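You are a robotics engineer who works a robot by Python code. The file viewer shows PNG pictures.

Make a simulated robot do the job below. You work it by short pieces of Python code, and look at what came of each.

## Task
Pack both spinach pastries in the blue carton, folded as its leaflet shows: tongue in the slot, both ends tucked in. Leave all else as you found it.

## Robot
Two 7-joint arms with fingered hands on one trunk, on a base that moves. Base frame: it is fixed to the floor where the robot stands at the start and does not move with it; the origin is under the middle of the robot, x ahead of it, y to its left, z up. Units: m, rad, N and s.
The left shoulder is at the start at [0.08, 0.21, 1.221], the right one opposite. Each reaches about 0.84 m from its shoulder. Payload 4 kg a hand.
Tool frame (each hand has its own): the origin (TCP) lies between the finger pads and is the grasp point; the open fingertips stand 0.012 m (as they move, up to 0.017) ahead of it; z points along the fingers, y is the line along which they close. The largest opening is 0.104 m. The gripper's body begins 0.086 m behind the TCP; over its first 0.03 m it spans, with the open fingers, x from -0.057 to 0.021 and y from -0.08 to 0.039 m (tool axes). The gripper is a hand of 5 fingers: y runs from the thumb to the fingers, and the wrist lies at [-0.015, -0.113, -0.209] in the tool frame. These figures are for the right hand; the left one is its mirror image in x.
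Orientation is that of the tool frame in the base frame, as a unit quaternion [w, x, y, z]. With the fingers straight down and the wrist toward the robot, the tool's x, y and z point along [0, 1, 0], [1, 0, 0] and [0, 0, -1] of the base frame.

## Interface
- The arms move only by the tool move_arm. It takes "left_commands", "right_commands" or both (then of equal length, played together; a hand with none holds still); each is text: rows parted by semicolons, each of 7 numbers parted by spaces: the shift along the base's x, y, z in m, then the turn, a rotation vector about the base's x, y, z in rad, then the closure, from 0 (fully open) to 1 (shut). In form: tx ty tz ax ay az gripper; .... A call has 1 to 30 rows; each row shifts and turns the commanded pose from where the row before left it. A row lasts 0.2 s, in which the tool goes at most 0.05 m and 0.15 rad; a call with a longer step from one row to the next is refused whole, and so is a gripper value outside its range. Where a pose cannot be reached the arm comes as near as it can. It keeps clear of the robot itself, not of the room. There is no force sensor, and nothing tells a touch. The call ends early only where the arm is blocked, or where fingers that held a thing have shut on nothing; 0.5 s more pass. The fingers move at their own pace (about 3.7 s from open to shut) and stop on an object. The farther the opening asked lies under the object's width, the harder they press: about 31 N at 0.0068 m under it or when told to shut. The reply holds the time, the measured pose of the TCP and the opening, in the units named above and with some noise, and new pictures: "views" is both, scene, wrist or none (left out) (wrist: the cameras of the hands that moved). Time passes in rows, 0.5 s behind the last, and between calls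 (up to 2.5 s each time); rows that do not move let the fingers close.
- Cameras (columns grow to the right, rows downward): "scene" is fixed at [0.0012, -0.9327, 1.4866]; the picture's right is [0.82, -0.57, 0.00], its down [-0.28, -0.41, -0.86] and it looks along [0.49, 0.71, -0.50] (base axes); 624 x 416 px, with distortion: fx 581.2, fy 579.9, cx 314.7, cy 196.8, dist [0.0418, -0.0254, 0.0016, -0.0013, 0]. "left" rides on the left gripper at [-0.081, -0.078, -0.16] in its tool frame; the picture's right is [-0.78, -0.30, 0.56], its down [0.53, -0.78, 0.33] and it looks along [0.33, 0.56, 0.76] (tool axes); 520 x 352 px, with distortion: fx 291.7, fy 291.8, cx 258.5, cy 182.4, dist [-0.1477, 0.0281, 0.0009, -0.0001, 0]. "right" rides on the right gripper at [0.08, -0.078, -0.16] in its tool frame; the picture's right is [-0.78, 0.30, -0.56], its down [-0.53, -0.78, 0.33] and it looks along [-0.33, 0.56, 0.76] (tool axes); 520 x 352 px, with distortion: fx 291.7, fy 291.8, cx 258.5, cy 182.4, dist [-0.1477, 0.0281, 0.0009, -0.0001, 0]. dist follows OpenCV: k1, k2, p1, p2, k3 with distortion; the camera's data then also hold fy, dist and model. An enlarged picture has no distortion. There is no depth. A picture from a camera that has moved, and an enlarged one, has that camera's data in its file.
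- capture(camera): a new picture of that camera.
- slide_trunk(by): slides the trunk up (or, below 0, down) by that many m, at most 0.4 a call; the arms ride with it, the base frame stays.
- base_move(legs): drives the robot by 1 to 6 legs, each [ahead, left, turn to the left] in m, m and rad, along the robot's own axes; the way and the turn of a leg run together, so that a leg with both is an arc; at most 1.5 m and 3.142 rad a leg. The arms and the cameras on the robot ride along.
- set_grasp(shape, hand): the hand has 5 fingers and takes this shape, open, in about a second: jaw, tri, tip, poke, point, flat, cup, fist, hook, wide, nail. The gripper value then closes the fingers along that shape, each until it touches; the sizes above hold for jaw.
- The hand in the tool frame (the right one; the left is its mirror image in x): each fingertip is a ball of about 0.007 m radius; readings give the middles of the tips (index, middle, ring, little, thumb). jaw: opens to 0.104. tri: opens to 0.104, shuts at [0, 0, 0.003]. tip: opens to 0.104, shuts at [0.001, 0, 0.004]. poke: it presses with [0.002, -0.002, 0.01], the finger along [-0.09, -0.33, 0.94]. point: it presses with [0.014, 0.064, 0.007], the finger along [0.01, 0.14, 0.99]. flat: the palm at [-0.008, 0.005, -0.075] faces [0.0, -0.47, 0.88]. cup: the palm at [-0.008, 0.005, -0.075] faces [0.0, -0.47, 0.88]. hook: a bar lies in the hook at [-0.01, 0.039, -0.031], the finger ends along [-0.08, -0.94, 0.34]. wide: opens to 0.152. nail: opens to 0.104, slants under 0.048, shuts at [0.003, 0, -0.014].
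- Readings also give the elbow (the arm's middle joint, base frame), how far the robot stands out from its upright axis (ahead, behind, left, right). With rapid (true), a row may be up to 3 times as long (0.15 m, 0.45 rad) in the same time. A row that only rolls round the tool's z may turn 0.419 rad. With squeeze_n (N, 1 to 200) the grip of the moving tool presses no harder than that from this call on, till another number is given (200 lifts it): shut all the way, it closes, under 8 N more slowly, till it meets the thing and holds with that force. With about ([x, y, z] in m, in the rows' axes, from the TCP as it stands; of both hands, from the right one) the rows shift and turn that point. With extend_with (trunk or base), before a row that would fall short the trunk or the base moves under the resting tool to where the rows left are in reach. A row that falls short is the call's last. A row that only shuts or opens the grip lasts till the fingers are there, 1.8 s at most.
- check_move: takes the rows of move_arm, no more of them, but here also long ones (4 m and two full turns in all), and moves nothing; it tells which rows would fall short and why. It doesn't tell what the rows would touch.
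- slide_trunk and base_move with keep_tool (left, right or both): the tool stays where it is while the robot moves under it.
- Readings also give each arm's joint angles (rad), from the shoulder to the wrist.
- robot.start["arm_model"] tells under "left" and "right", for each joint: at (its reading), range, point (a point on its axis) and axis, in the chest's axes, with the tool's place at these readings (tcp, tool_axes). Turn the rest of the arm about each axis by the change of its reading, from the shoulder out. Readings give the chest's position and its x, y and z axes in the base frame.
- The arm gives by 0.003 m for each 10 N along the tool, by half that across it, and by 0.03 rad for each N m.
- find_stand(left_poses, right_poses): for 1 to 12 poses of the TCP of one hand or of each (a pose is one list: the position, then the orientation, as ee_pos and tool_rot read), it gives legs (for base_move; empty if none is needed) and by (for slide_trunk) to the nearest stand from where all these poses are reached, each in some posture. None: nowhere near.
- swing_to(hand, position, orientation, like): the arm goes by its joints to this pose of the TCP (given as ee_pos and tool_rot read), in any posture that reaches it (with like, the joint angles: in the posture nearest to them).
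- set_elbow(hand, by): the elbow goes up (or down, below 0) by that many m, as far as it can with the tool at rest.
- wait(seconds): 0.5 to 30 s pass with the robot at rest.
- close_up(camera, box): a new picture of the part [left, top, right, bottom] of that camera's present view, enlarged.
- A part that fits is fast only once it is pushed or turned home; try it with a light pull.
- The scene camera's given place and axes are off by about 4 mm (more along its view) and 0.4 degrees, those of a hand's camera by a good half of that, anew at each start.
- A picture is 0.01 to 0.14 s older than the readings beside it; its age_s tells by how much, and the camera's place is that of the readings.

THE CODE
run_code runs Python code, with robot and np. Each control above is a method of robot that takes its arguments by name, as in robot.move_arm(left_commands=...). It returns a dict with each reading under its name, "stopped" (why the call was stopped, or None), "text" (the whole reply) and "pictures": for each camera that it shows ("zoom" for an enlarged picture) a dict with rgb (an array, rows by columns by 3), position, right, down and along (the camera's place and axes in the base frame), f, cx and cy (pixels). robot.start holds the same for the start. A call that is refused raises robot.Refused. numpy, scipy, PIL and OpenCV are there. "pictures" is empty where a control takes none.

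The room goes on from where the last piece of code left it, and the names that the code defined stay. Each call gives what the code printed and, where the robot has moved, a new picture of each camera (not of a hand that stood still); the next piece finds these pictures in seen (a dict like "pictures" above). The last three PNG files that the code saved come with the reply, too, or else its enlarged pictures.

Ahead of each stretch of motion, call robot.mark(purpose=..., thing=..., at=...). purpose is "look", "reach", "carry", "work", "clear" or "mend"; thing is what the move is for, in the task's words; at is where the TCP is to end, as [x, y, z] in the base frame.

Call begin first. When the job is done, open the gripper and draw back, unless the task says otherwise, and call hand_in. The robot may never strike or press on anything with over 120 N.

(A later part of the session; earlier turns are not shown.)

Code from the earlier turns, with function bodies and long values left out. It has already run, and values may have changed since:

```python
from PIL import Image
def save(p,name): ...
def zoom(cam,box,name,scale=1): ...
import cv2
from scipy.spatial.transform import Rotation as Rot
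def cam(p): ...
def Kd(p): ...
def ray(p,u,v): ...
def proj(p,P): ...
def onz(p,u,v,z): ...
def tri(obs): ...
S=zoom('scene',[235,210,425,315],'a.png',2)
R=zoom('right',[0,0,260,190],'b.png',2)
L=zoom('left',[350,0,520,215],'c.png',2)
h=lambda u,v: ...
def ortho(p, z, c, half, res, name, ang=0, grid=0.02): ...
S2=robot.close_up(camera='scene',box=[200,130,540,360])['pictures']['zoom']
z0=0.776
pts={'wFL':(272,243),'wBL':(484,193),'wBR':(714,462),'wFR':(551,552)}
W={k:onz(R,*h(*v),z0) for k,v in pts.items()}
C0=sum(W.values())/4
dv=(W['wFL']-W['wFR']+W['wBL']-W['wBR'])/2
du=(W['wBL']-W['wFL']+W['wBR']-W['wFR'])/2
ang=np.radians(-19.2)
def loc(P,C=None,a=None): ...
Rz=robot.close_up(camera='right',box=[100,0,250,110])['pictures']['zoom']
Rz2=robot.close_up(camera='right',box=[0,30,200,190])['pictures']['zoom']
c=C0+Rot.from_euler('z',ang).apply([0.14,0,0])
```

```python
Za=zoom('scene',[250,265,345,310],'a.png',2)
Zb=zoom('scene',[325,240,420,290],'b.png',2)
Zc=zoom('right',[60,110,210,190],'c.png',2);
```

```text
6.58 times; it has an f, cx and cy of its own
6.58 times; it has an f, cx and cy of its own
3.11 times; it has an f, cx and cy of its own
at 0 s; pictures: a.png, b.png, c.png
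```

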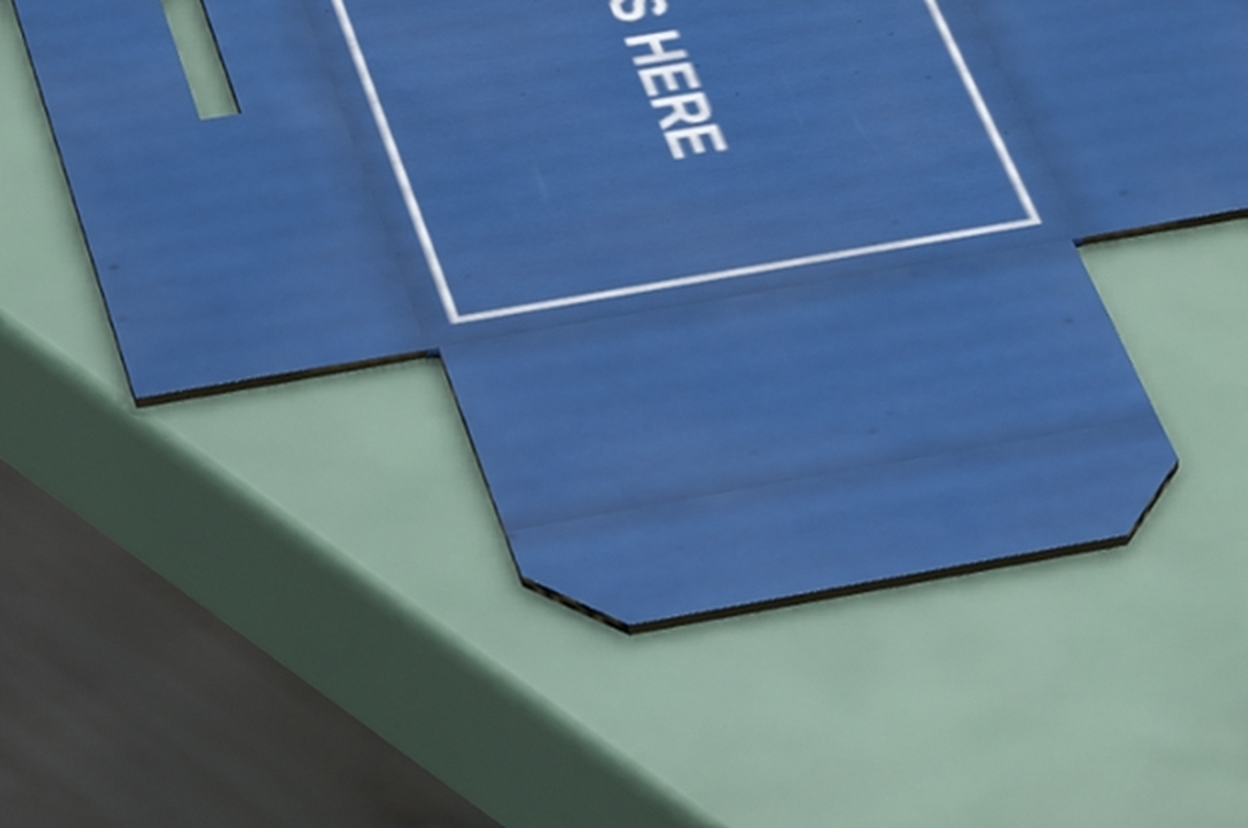

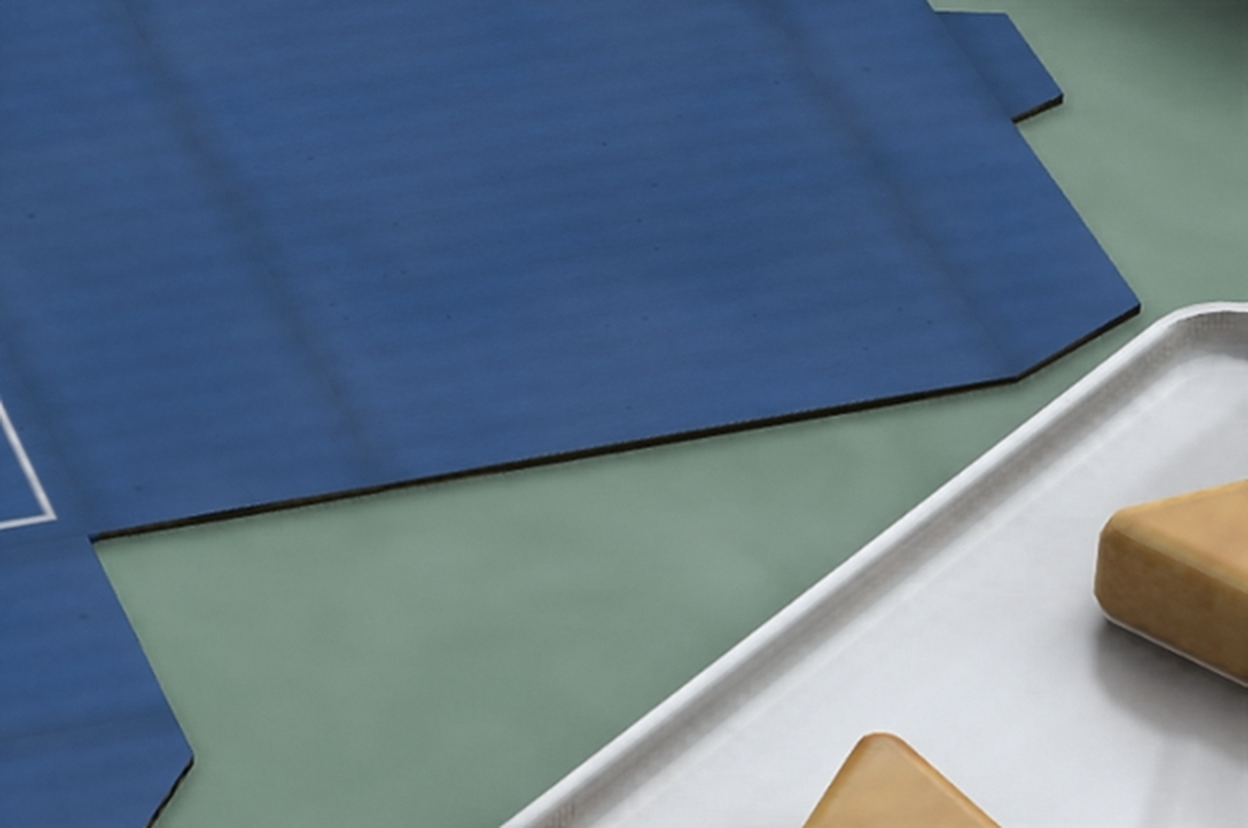

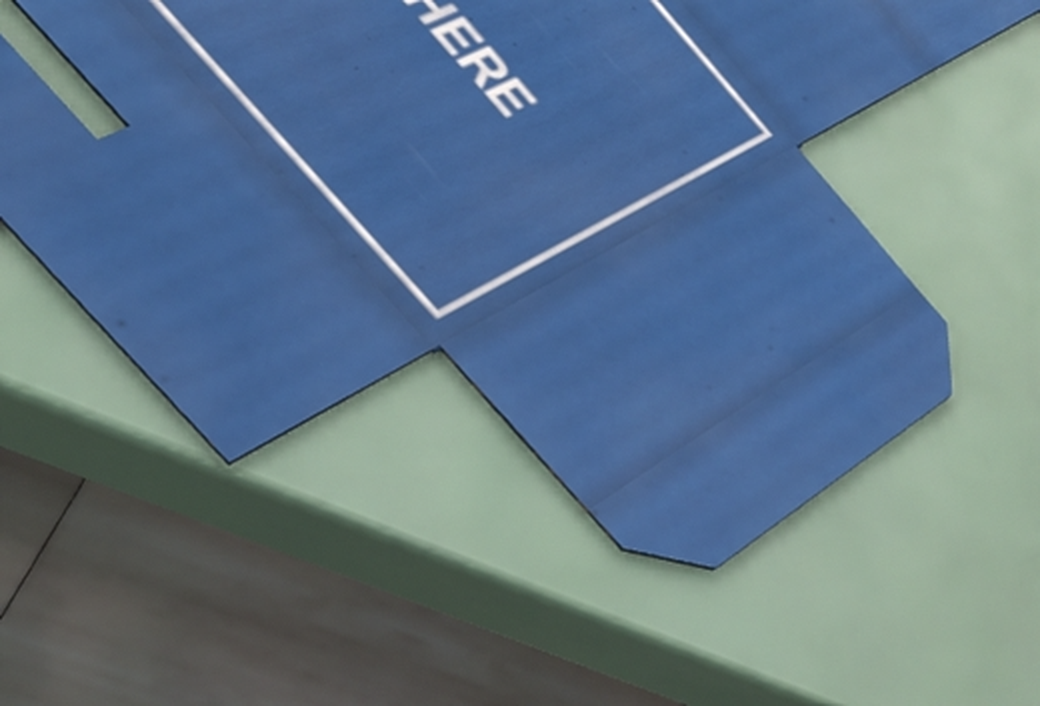

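```python
zoom('scene',[210,170,330,275],'a.png',2)
zoom('left',[150,110,330,352],'b.png',2)
zoom('right',[190,120,340,352],'c.png',2);
```

```text
3.94 times; it has an f, cx and cy of its own
1.37 times; it has an f, cx and cy of its own
1.45 times; it has an f, cx and cy of its own
at 0 s; pictures: a.png, b.png, c.png
```

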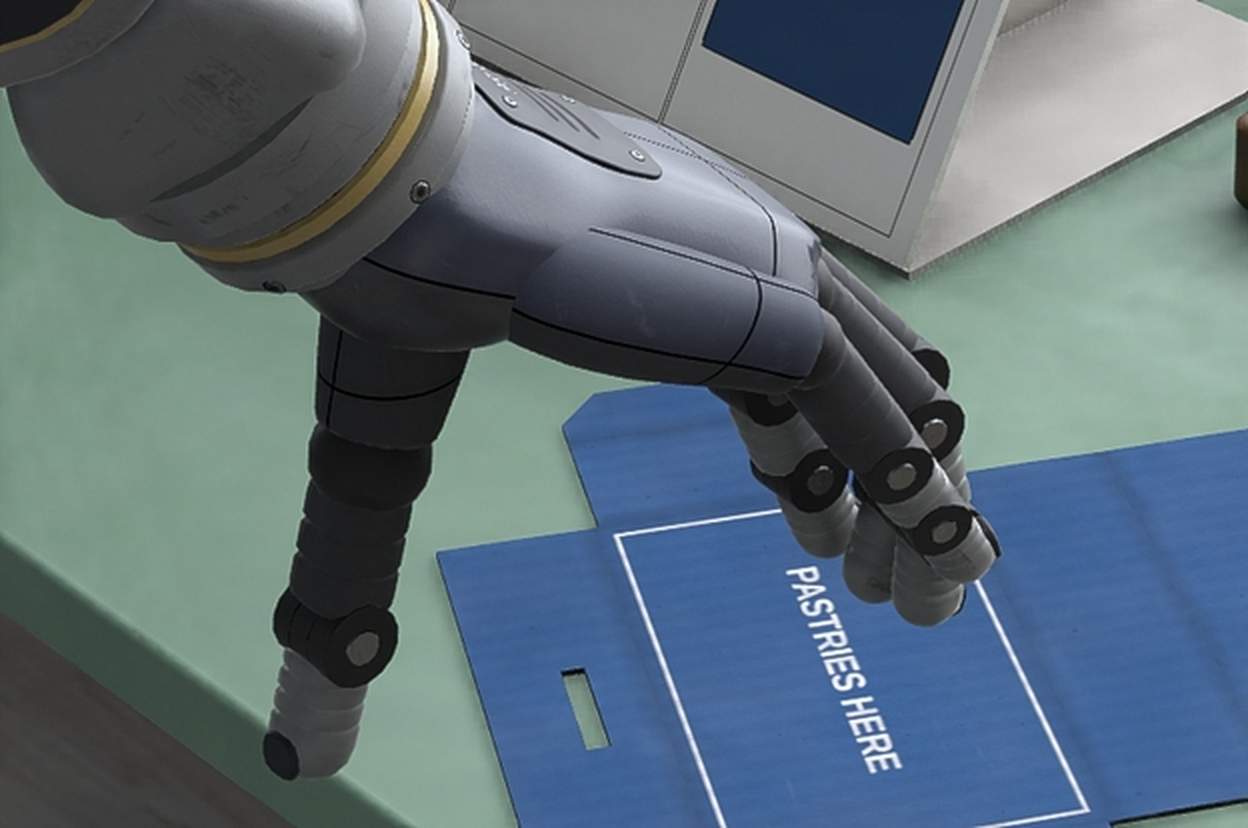

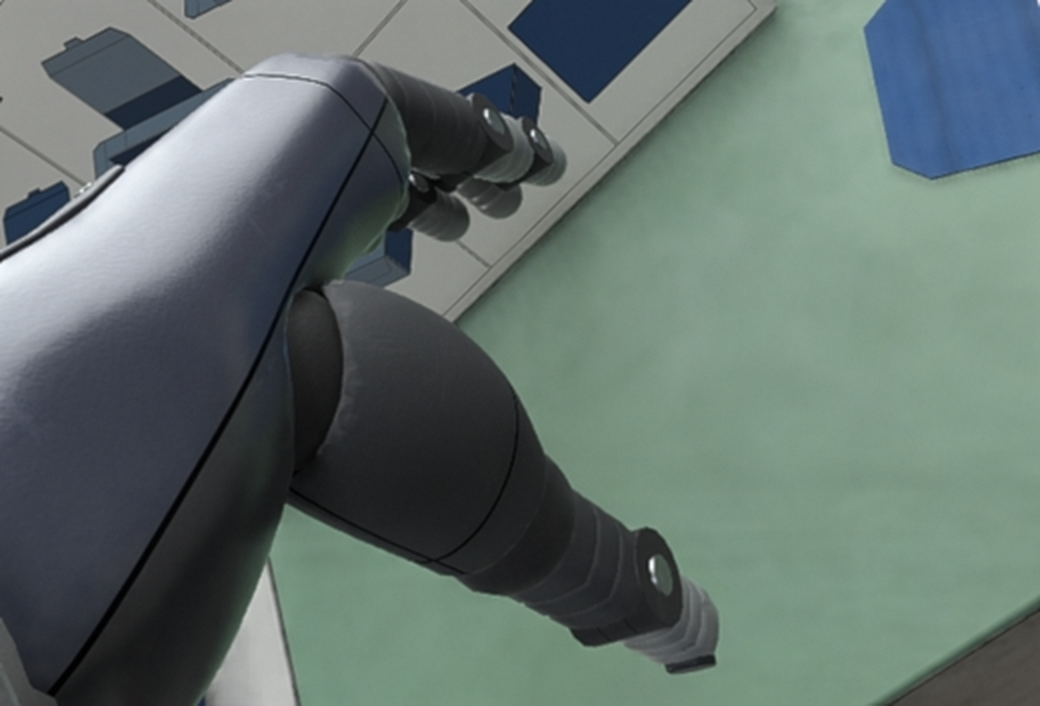

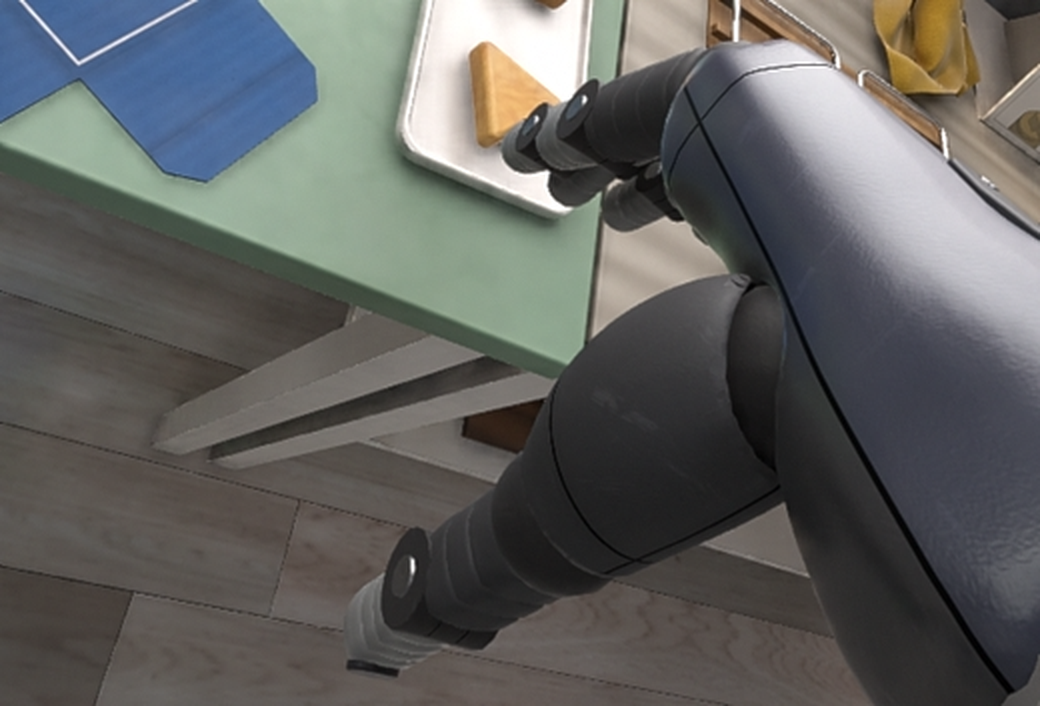

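```python
zoom('left',[260,295,325,352],'a.png',1.5)
zoom('right',[235,80,310,200],'b.png',2)
zoom('scene',[60,60,230,190],'c.png',2);
```

```text
5.44 times; it has an f, cx and cy of its own
2.88 times; it has an f, cx and cy of its own
3.18 times; it has an f, cx and cy of its own
at 0 s; pictures: a.png, b.png, c.png
```

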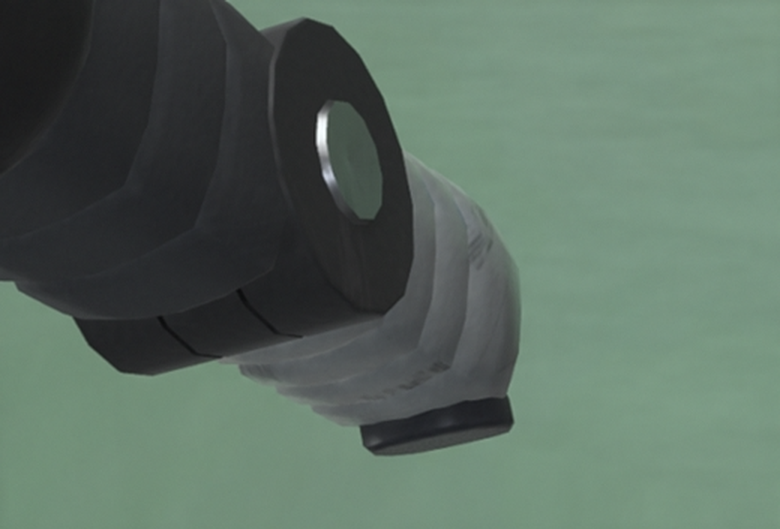

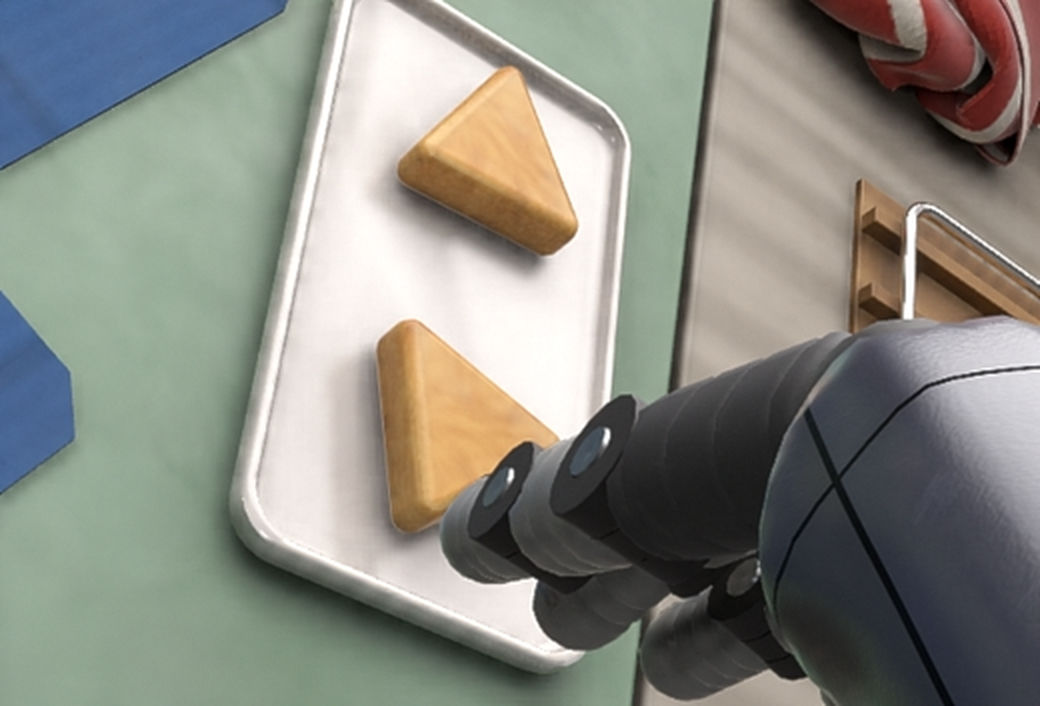

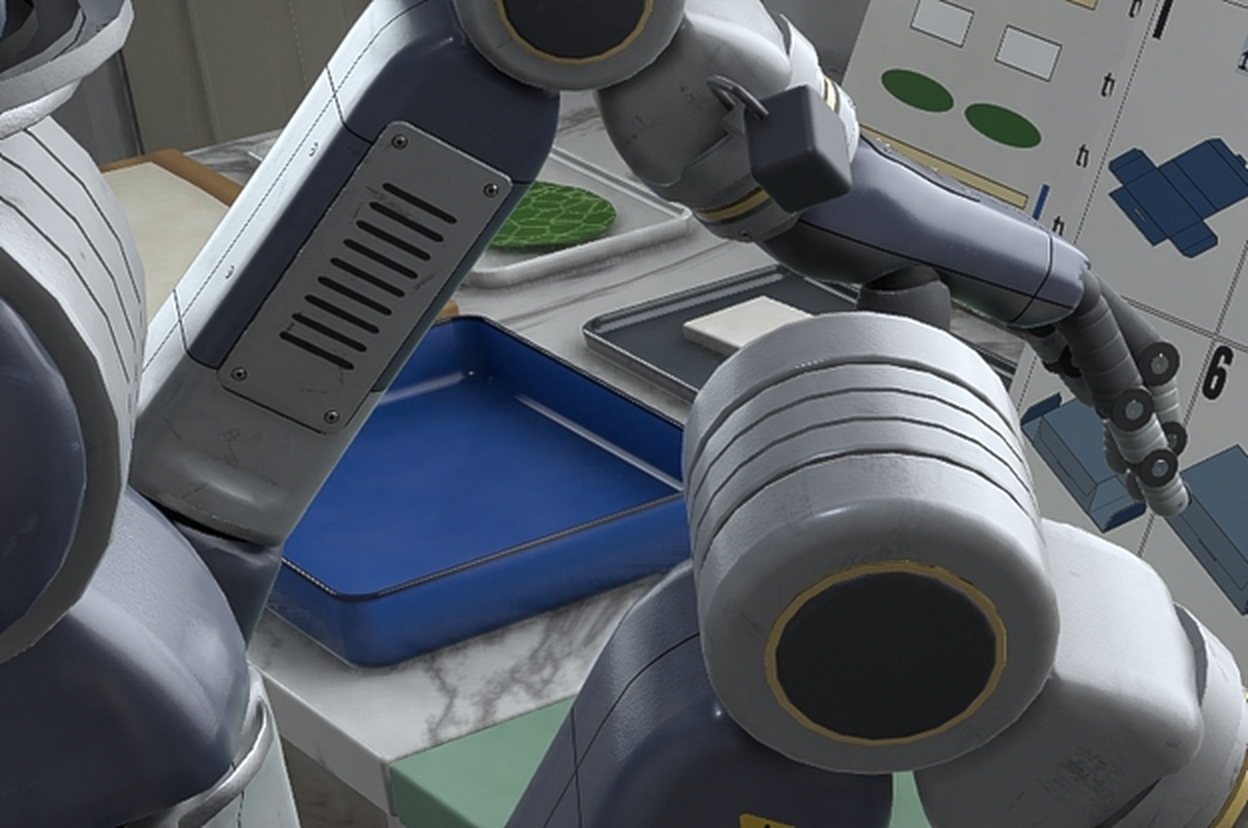

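```python
st=robot.start
def Rq(q): return Rot.from_quat([q[1],q[2],q[3],q[0]])
def qR(R): x,y,z,w=R.as_quat(); return [float(w),float(x),float(y),float(z)]
def tips(s,hand): return np.array(s[hand+'_ee_pos'])+Rq(s[hand+'_tool_rot']).apply(np.array(s[hand+'_fingertips']))
def overlay(p,name,balls=[],lines=[],scale=2,rad=0.007):
    im=cv2.resize(np.asarray(p['rgb']).astype('uint8'),None,fx=scale,fy=scale,interpolation=cv2.INTER_CUBIC)
    f=lambda P:((proj(p,P)+.5)*scale-.5)
    for B in balls:
        uv=f(B)[0]; d=(B-p['position'])@p['along']
        if d>0: cv2.circle(im,(int(uv[0]*16),int(uv[1]*16)),int(16*rad/d*p['f']*scale),(255,60,60),1,cv2.LINE_AA,4)
    for Ln in lines:
        Ln=np.array(Ln)
        if ((Ln-p['position'])@p['along']).min()<0.02: continue
        uv=f(Ln); cv2.polylines(im,[(uv*16).astype(np.int32)],False,(255,255,0),1,cv2.LINE_AA,4)
    Image.fromarray(im).save(name)
Sa=robot.close_up(camera='scene',box=[215,205,325,275])['pictures']['zoom']
Sb=robot.close_up(camera='scene',box=[190,95,260,145])['pictures']['zoom']
overlay(Sa,'a.png',tips(st,'right')); overlay(Sb,'b.png',tips(st,'left'))
Ra=robot.close_up(camera='right',box=[190,120,340,352])['pictures']['zoom']
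La=robot.close_up(camera='left',box=[150,110,330,352])['pictures']['zoom']
overlay(Ra,'c1.png',tips(st,'right'));overlay(La,'c2.png',tips(st,'left'))
import os
im=np.hstack([np.array(Image.open('c1.png'))[:,250:800],np.array(Image.open('c2.png'))[:,300:850]]); os.remove('c1.png'); os.remove('c2.png'); Image.fromarray(im).save('c.png')
```

```text
at 0 s; pictures: a.png, b.png, c.png
```

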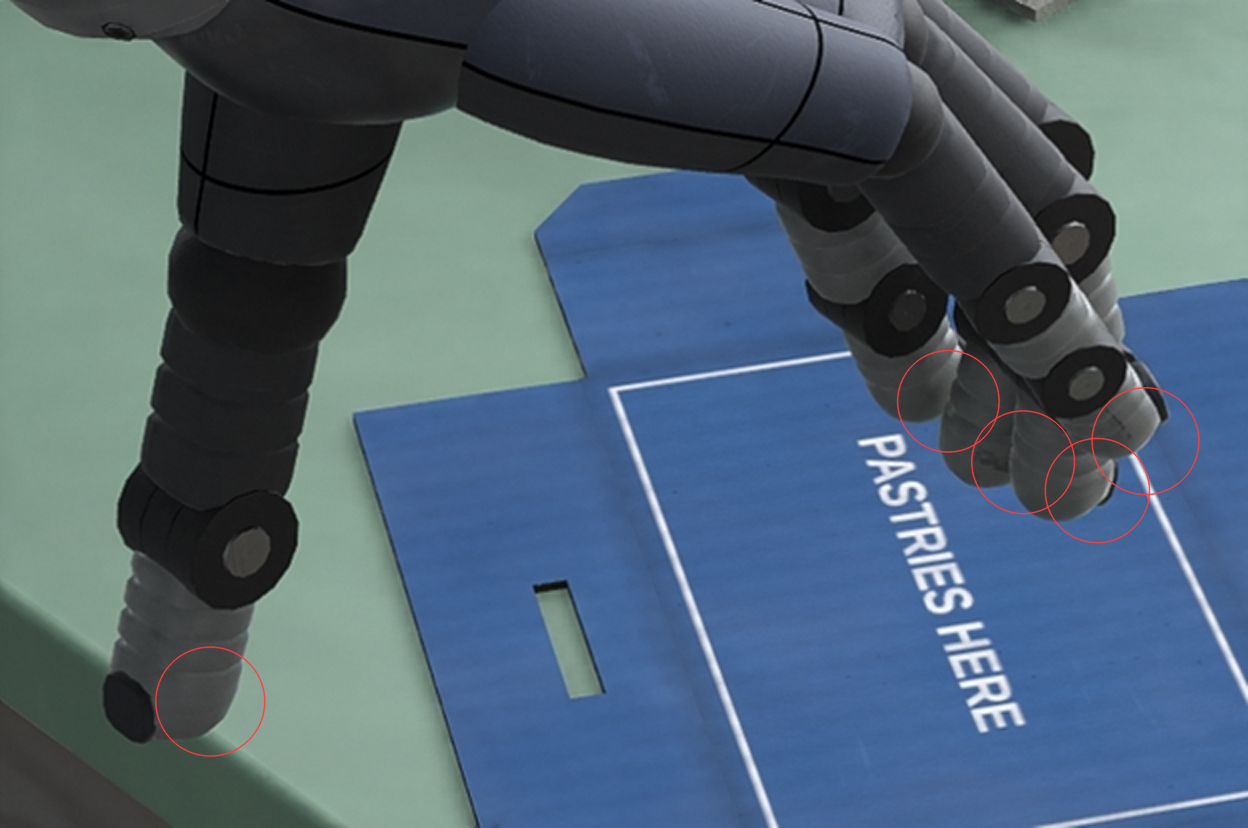

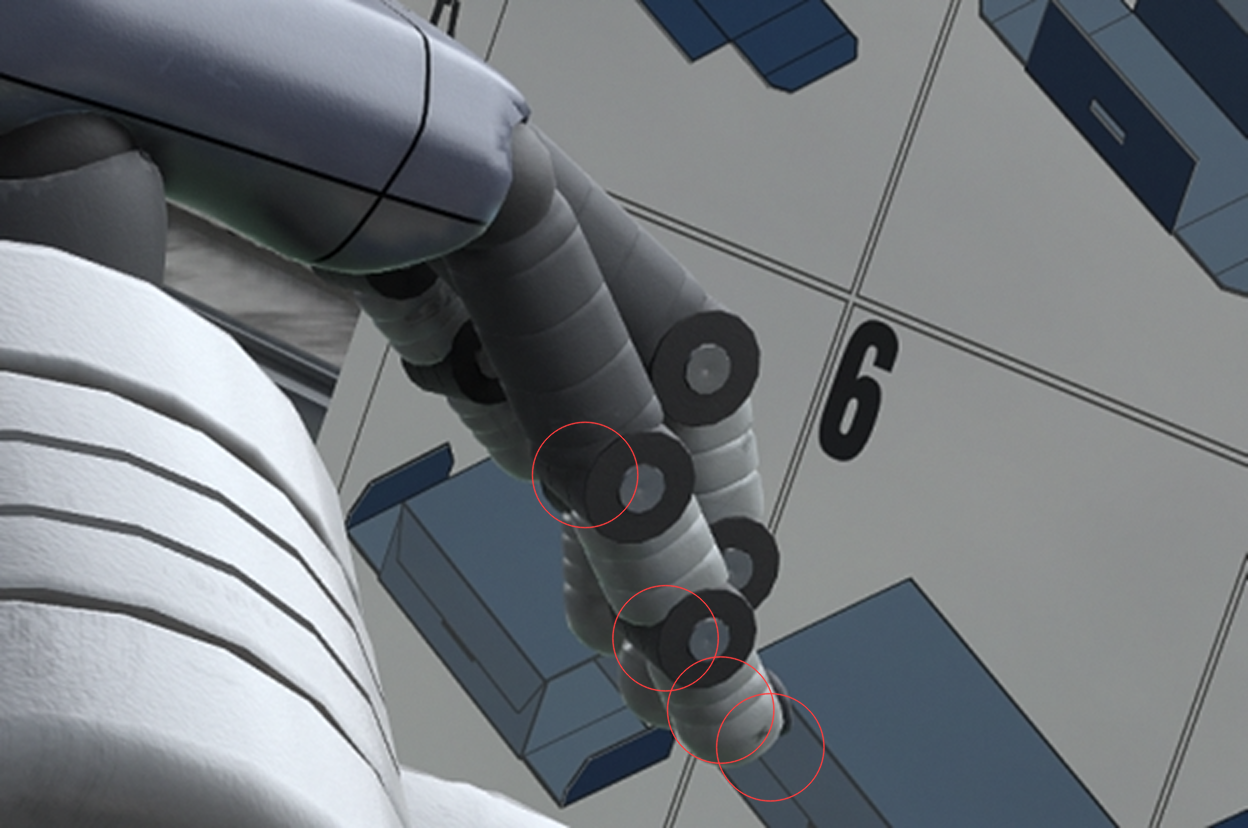

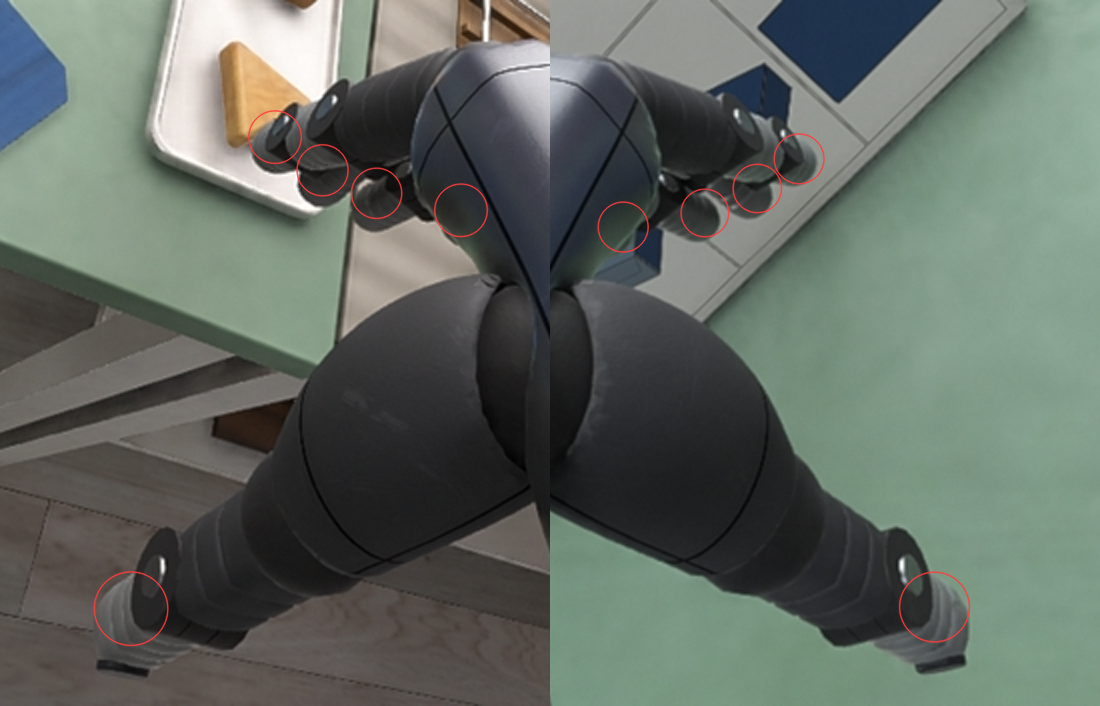

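```python
from scipy.optimize import least_squares
CAL={'scene':np.zeros(6),'left':np.zeros(6),'right':np.zeros(6)}
def fix(p,camn,x=None):
    x=CAL[camn] if x is None else x
    p=p.get('raw',p)
    M=np.stack([p['right'],p['down'],p['along']],1)
    U,_,Vt=np.linalg.svd(M); M=U@Vt
    M2=M@Rot.from_rotvec(x[3:]).as_matrix()
    q=dict(p); q.update(position=np.array(p['position'])+M@x[:3],right=M2[:,0],down=M2[:,1],along=M2[:,2],raw=p,camn=camn); return q
OBS=[] # (name, cam, pic, u, v)
def add(camn,p,d):
    for k,v in d.items(): OBS.append((k,camn,p,*h(*v)))
add('right',R,{'wFL':(272,243),'wBL':(484,193),'wBR':(714,462),'wFR':(551,552),'frontL':(113,265),'frontR':(447,623),'fl3':(929,331),'fl2':(777,137),'endL2':(153,79),'endR2':(686,677),'t3':(880,247)})
add('left',L,{'wFL':(650,532),'wBL':(592,356),'frontL':(671,649),'fl2':(519,86),'endL2':(461,563)})
add('scene',S,{'wFL':(223,253),'wFR':(328,531),'wBR':(618,483),'frontL':(75,267),'frontR':(167,570),'fl3':(1159,377),'fl2':(999,147),'endL2':(206,135),'endR2':(415,683),'t3':(1122,272)})
KN=[] # known 3d points
tr,tl=tips(st,'right'),tips(st,'left')
for P,uv in [(tr[4],(182,685)),(tr[1],(1062,470)),(tr[2],(988,438)),(tr[3],(1112,412)),(tr[0],(912,375))]: KN.append((P,'scene',Sa,*h(*uv)))
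for P,uv in [(tl[0],(725,710))]: KN.append((P,'scene',Sb,*h(*uv)))
for P,uv in [(tr[0],(526,148)),(tr[1],(573,181)),(tr[2],(628,206)),(tr[4],(381,612))]: KN.append((P,'right',Ra,*h(*uv)))
for P,uv in [(tl[0],(543,160)),(tl[1],(497,193)),(tl[2],(444,216)),(tl[4],(684,616))]: KN.append((P,'left',La,*h(*uv)))
def ba(zprior=None):
    names=sorted(set(o[0] for o in OBS))
    X0=[next(onz(fix(o[2],o[1]),o[3],o[4],0.776)[:2] for o in OBS if o[0]==n) for n in names]
    def res(x):
        c={'scene':x[:6],'left':x[6:12],'right':x[12:18]}; z=x[18]; X=x[19:].reshape(-1,2); r=[]
        for n,cn,p,u,v in OBS:
            q=fix(p,cn,c[cn]); P=np.r_[X[names.index(n)],z]; d=(P-q['position'])@q['along']
            r+=list((proj(q,P)[0]-[u,v])*d/q['f']/0.0004)
        for P,cn,p,u,v in KN:
            q=fix(p,cn,c[cn]); d=(P-q['position'])@q['along']
            r+=list((proj(q,P)[0]-[u,v])*d/q['f']/0.001)
        r+=list(x[:6]/[.003,.003,.005,.005,.005,.005])+list(x[6:12]/[.002,.002,.003,.003,.003,.003])+list(x[12:18]/[.002,.002,.003,.003,.003,.003])
        if zprior: r.append((z-zprior)/0.0003)
        return np.array(r)
    s=least_squares(res,np.r_[np.zeros(18),0.776,np.ravel(X0)],x_scale=0.001)
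    x=s.x; CAL.update(scene=x[:6],left=x[6:12],right=x[12:18])
    cov=np.linalg.inv(s.jac.T@s.jac)
    print(CAL,'z',x[18],np.sqrt(cov[18,18]),'rms',np.sqrt(np.mean(s.fun**2)))
    return x[18],{n:np.r_[X,x[18]] for n,X in zip(names,x[19:].reshape(-1,2))}
z0,PT=ba()
C0=(PT['wFL']+PT['wBL']+PT['wBR']+PT['wFR'])/4
dv=(PT['wFL']-PT['wFR']+PT['wBL']-PT['wBR'])/2; ang=np.arctan2(dv[1],dv[0])-np.pi/2; print(C0,np.degrees(ang))
for k in PT: print(k,loc(PT[k]))
def zoom(camn,box,name=None,scale=2,balls=[],lines=[]):
    p=fix(robot.close_up(camera=camn,box=[int(b) for b in box])['pictures']['zoom'],camn)
    if name: overlay(p,name,balls,lines,scale)
    return p
Ps=zoom('scene',[360,255,460,325],'a.png'); Pr=zoom('right',[235,80,310,200],'b.png')
```

```text
{'scene': array([ 0.0014, -0.001 , -0.0028, -0.0045,  0.0032, -0.0002]), 'left': array([ 0.0014, -0.0012,  0.0033, -0.0015,  0.0022,  0.0026]), 'right': array([-0.0002, -0.0026, -0.0021,  0.0023,  0.0001, -0.0004])} z 0.7813945314232873 0.0008963517804571986 rms 1.6390608384949203
[ 0.5257 -0.1181  0.7814] -19.033151940821053
endL2 [-0.0359  0.1466  0.    ]
endR2 [-0.0367 -0.1462  0.    ]
fl2 [0.2236 0.0668 0.    ]
fl3 [ 0.2222 -0.0688  0.    ]
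frontL [-0.0927  0.0806  0.    ]
frontR [-0.0931 -0.0793  0.    ]
t3 [ 0.2343 -0.0128  0.    ]
wBL [0.0445 0.0747 0.    ]
wBR [ 0.0444 -0.075   0.    ]
wFL [-0.0445  0.0751  0.    ]
wFR [-0.0444 -0.0748  0.    ]
at 0 s; pictures: a.png, b.png
```

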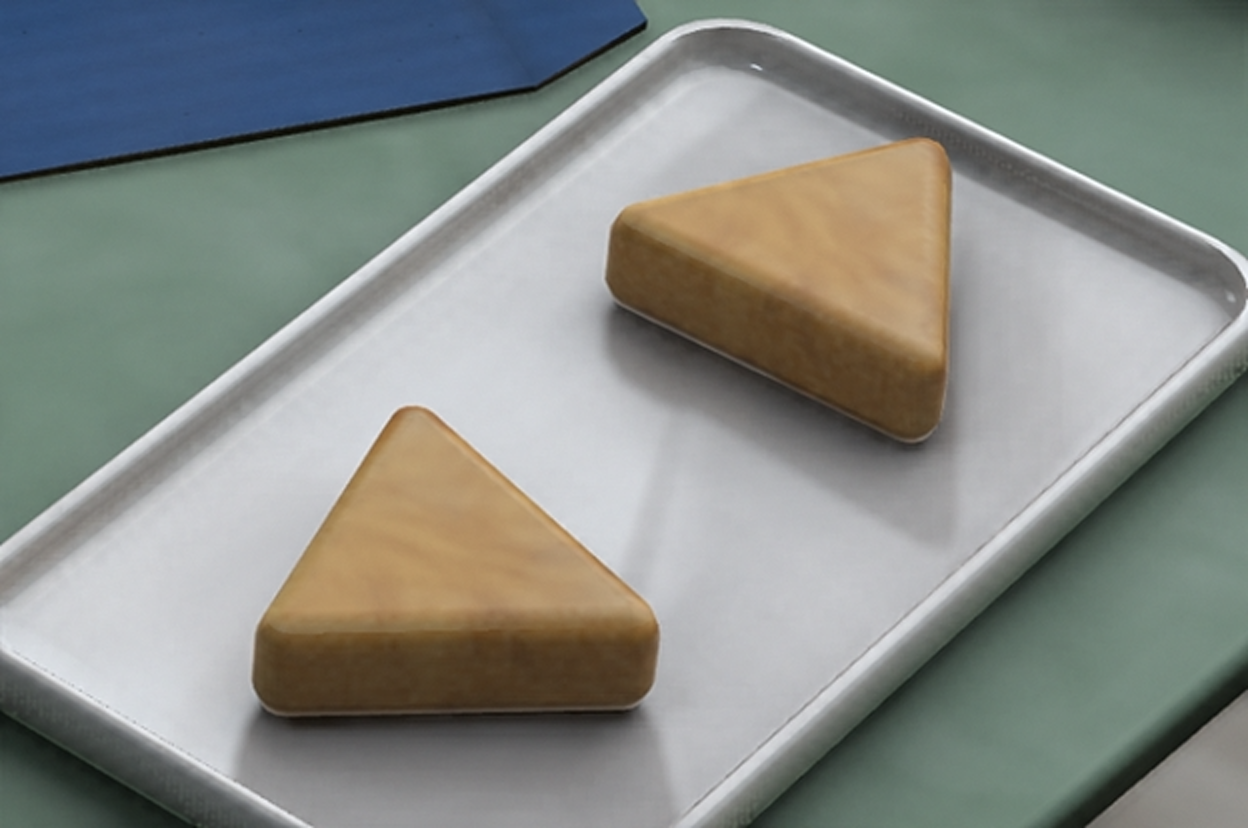

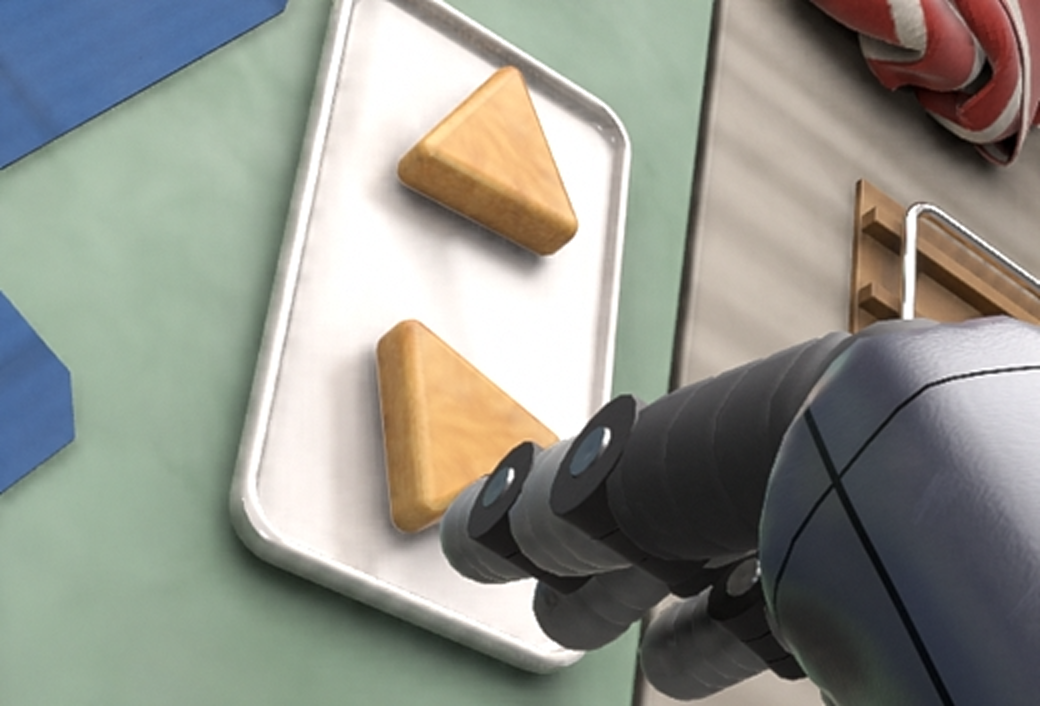

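```python
for a,b in [((412,410),(415,325)),((270,620),(425,505)),((625,212),(420,150)),((930,145),(510,72)),((932,362),(570,222)),((918,438),(548,254))]:
    print(tri([(Ps,*h(*a)),(Pr,*h(*b))]))
ortho(Ps,0.803,(0.62,-0.33),(0.13,0.1),0.0003,'a.png',grid=0.02)
ortho(Pr,0.803,(0.62,-0.33),(0.13,0.1),0.0003,'b.png',grid=0.02);
ortho(fix(S2,'scene'),0.779,(0.65,-0.1),(0.3,0.4),0.0007,'c.png',grid=0.05);
```

```text
(array([ 0.5926, -0.3312,  0.8027]), [0.0002, 0.0002])
(array([ 0.5437, -0.3549,  0.8013]), [0.0005, 0.0005])
(array([ 0.6549, -0.3114,  0.7999]), [0.0013, 0.0013])
(array([ 0.7087, -0.3266,  0.8003]), [0.0007, 0.0007])
(array([ 0.6715, -0.3652,  0.7989]), [0.0001, 0.0001])
(array([ 0.6679, -0.3674,  0.7865]), [0.0001, 0.0001])
at 0 s; pictures: a.png, b.png, c.png
```

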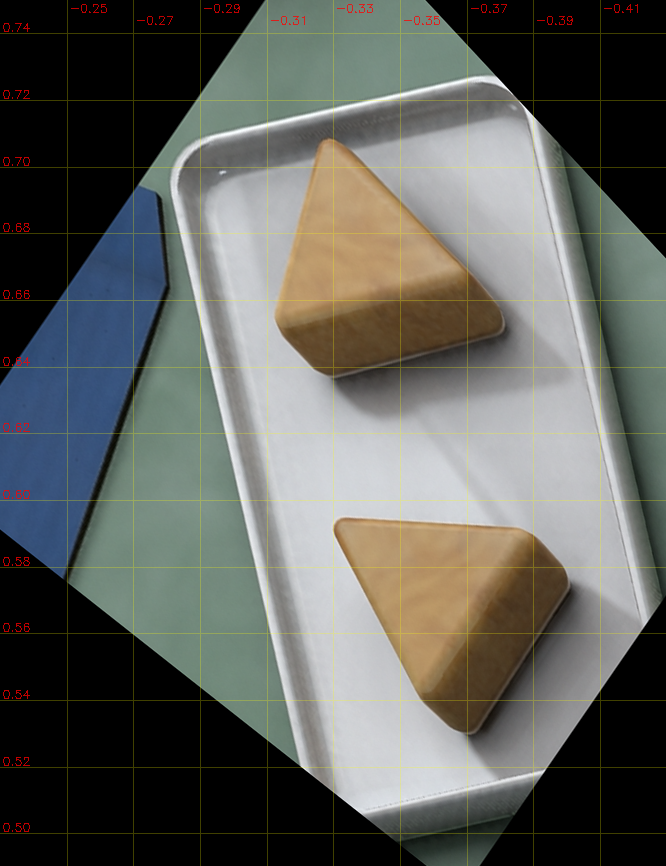

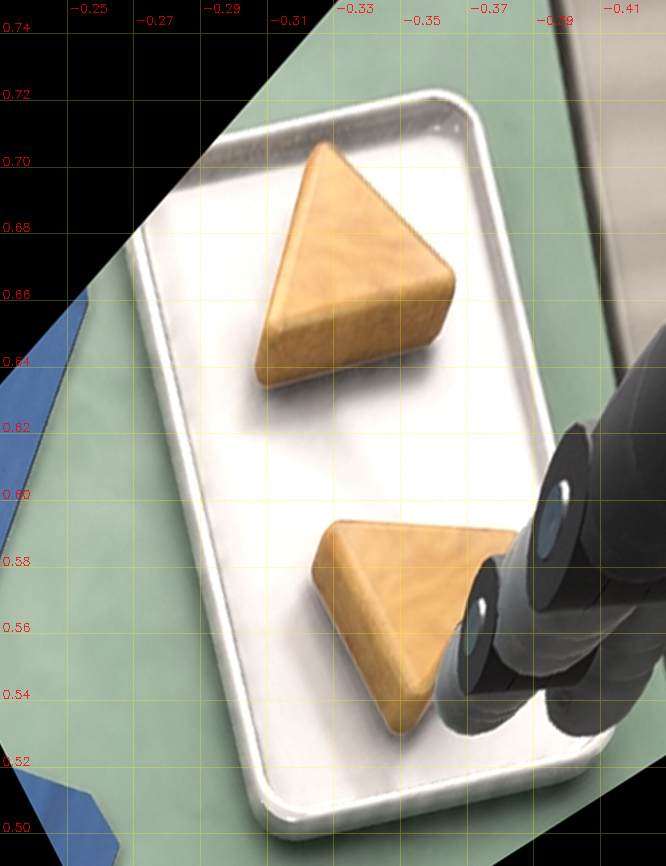

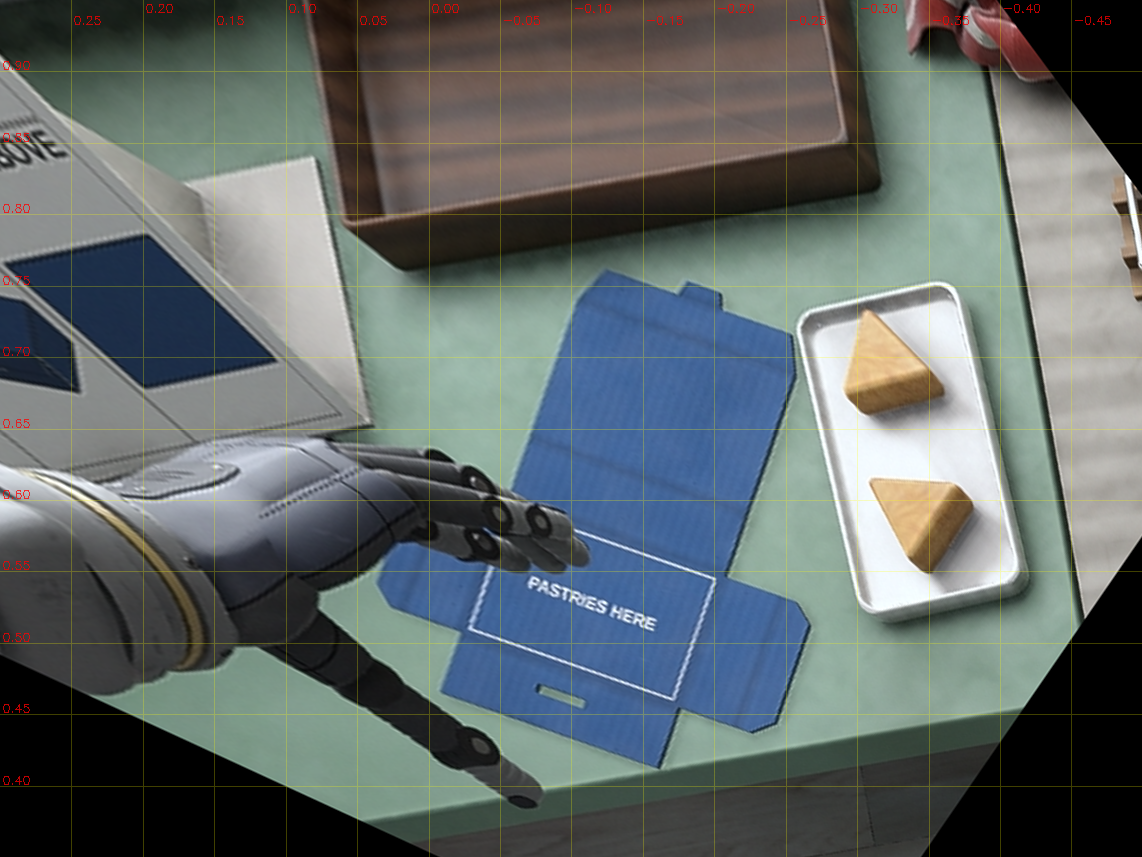

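```python
from scipy.spatial.transform import Slerp
R0=Rot.from_matrix(np.array([[0,1,0],[1,0,0],[0,0,-1.]]).T)
def Rz(d): return Rot.from_euler('z',d,degrees=True)
def Ry(d): return Rot.from_euler('y',d,degrees=True)
def Rx(d): return Rot.from_euler('x',d,degrees=True)
def ori(yaw,pitch=0,roll=0):
    # pitch>0: fingers tilt forward (wrist goes lower); roll>0: fingers tilt to the left
    return Rz(yaw)*Rx(roll)*Ry(-pitch)*R0
CMD={hd:[np.array(st[hd+'_ee_pos']),Rq(st[hd+'_tool_rot']),0.0] for hd in('left','right')}
ST=st
def dense(hand,wps,v=0.04,w=0.13,start=None,blend=0.0):
    cur=start or CMD[hand]; K=[tuple(cur)]
    for p,Rr,g in wps: K.append((np.array(p,float),Rr if Rr is not None else K[-1][1],g if g is not None else K[-1][2]))
    T=[0]
    for a,b in zip(K,K[1:]): T.append(T[-1]+max(np.linalg.norm(b[0]-a[0])/v,(b[1]*a[1].inv()).magnitude()/w,abs(b[2]-a[2])/0.055,1e-3))
    T=np.array(T); n=max(1,int(np.ceil(T[-1]-1e-6))); ts=np.linspace(0,T[-1],n+1)[1:]
    sl=Slerp(T,Rot.concatenate([k[1] for k in K])); P=np.array([k[0] for k in K]); G=[k[2] for k in K]
    pos=lambda t:np.array([np.interp(t,T,P[:,i]) for i in range(3)])
    out=[]
    for t in ts:
        b=min(blend,t,T[-1]-t)
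        p=np.mean([pos(t+d) for d in np.linspace(-b,b,9)],0)
        out.append((p,sl(min(t,T[-1])),float(np.interp(t,T,G))))
    return out
def rows(hand,seq,start=None):
    cur=start or CMD[hand]; o=[]
    for s in seq:
        d=s[0]-cur[0]; r=(s[1]*cur[1].inv()).as_rotvec()
        o.append(' '.join('%.5f'%x for x in [*d,*r,min(1,max(0,s[2]))])); cur=s
    return '; '.join(o)
def pad(left,right):
    n=max(len(left or []),len(right or []))
    return [s+[s[-1]]*(n-len(s)) if s else None for s in(left,right)],n
def check(left=None,right=None):
    (l,r),n=pad(left,right); kw={}
    idx=sorted(set(np.linspace(0,n-1,min(n,30)).round().astype(int)))
    if l: kw['left_commands']=rows('left',[l[i] for i in idx])
    if r: kw['right_commands']=rows('right',[r[i] for i in idx])
    print(n,'rows:',robot.check_move(**kw)['text'])
def report(r,hands=('left','right')):
    for hd in hands:
        e=np.array(r[hd+'_ee_pos'])-CMD[hd][0]; er=(Rq(r[hd+'_tool_rot'])*CMD[hd][1].inv()).as_rotvec()
        print(hd,'pos',np.array(r[hd+'_ee_pos']),'err mm',(e*1000).round(1),'rot',er.round(3),'w',r[hd+'_grip_width'],'q',np.array(r[hd+'_joint angles']).round(2))
def go(left=None,right=None,**kw):
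    global ST
    (l,r),n=pad(left,right)
    for i in range(0,n,30):
        k=dict(kw)
        if l: k['left_commands']=rows('left',l[i:i+30])
        if r: k['right_commands']=rows('right',r[i:i+30])
        res=robot.move_arm(**k); ST={**ST,**res}
        if l: CMD['left']=list(l[i:i+30][-1])
        if r: CMD['right']=list(r[i:i+30][-1])
        if res['stopped']: print('STOPPED',res['text']); break
    report(ST,[hd for hd,s in(('left',l),('right',r)) if s]); return res
def W3(u,v,z=0): return C0+Rot.from_euler('z',ang).apply([u,v,z])
cA=np.array([0.576,-0.3583,0.7975]); yA=56.6
cB=np.array([0.6777,-0.3353,0.798]); yB=15
def ptcp(c,y): return c+ori(y).apply([0.002,0.005,0])
gA=ptcp(cA,yA)
seq=dense('right',[(gA+[-0.01,-0.01,0.09],ori(yA),0.3),(gA+[0,0,0.04],ori(yA),0.33)],blend=1)
check(right=seq)
```

```text
9 rows: every row is in reach
right fingertips at the last pose, as now bent (base frame): [[0.603, -0.301, 0.836], [0.618, -0.31, 0.835], [0.632, -0.319, 0.839], [0.643, -0.329, 0.858], [0.543, -0.402, 0.836]]
at 0 s; pictures: scene
```

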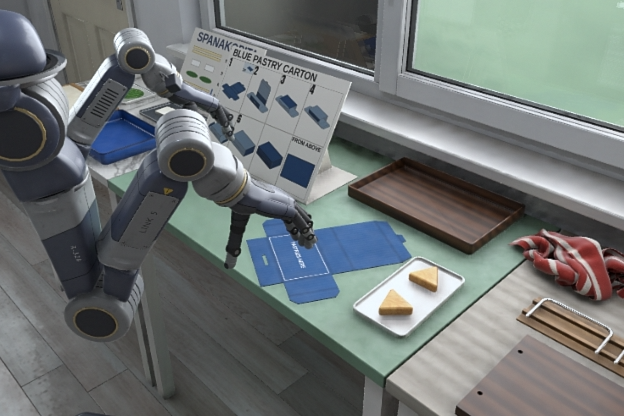

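```python
robot.mark(purpose='reach',thing='near spinach pastry',at=[float(x) for x in gA])
robot.set_grasp(shape='tri',hand='right')
r=go(right=seq); print(r['text'])
def around(camn,P,half,name=None,scale=2,balls=[],lines=[]):
    p=fix(robot.capture(camera=camn)['pictures'][camn],camn)
    uv=proj(p,P)[0]; d=(np.array(P)-p['position'])@p['along']; s=half/d*p['f']
    H,Wd=p['rgb'].shape[:2]
    box=[max(0,uv[0]-1.5*s),max(0,uv[1]-s),min(Wd,uv[0]+1.5*s),min(H,uv[1]+s)]
    return zoom(camn,box,name,scale,balls,lines)
triA=[[0.594,-0.331,0.802],[0.591,-0.388,0.802],[0.543,-0.356,0.802],[0.594,-0.331,0.802]]
p1=around('right',cA,0.07,'a.png',balls=tips(ST,'right'),lines=[triA])
p2=around('scene',cA+[0,0,0.04],0.09,'b.png',balls=tips(ST,'right'),lines=[triA])
```

```text
right pos [ 0.5765 -0.355   0.8383] err mm [-0.6 -2.   0.8] rot [ 0.002 -0.001 -0.004] w 0.0706 q [ 0.45  0.84  0.15  0.81  0.54 -1.61 -1.5 ]
clock: 3.4
left_ee_pos: [0.4494, 0.1135, 0.9676]
left_tool_rot: [-0.001, 0.707, 0.707, 0.0]
left_grip_width: 0.1038
left_shape: jaw
left_fingertips: [[-0.0053, 0.0581, 0.003], [0.0109, 0.0592, 0.004], [0.028, 0.0602, 0.0002], [0.0429, 0.0575, -0.0186], [0.0007, -0.0591, 0.0016]]
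left_joint angles: [-0.176, 0.368, -0.154, 2.084, -0.152, -1.829, 0.253]
left_elbow: [0.1712, 0.1974, 0.9335]
right_ee_pos: [0.5765, -0.355, 0.8383]
right_tool_rot: [0.0, 0.289, 0.957, 0.001]
right_grip_width: 0.0706
right_shape: tri
right_fingertips: [[0.0084, 0.043, 0.0036], [-0.0092, 0.0409, 0.0033], [-0.0244, -0.0073, -0.0555], [-0.0369, -0.0083, -0.0624], [-0.0002, -0.0426, 0.0034]]
right_joint angles: [0.447, 0.845, 0.147, 0.806, 0.538, -1.607, -1.503]
right_elbow: [0.2708, -0.3006, 1.0056]
right joints allow a turn about the tool's z of: [3.316, -0.524]
trunk travel left (down, up): [-0.596, 0.244]
robot x, y, heading: [0.0016, -0.0028, 0.004]
stands out: [0.641, 0.27, 0.284, 0.518]
chest position: [0.0035, -0.0002, 1.22]
chest axes: [[1.0, 0.0, -0.0025], [0.0, 1.0, 0.0007], [0.0025, -0.0007, 1.0]]
at 3 s; pictures: scene, right, a.png, b.png
```

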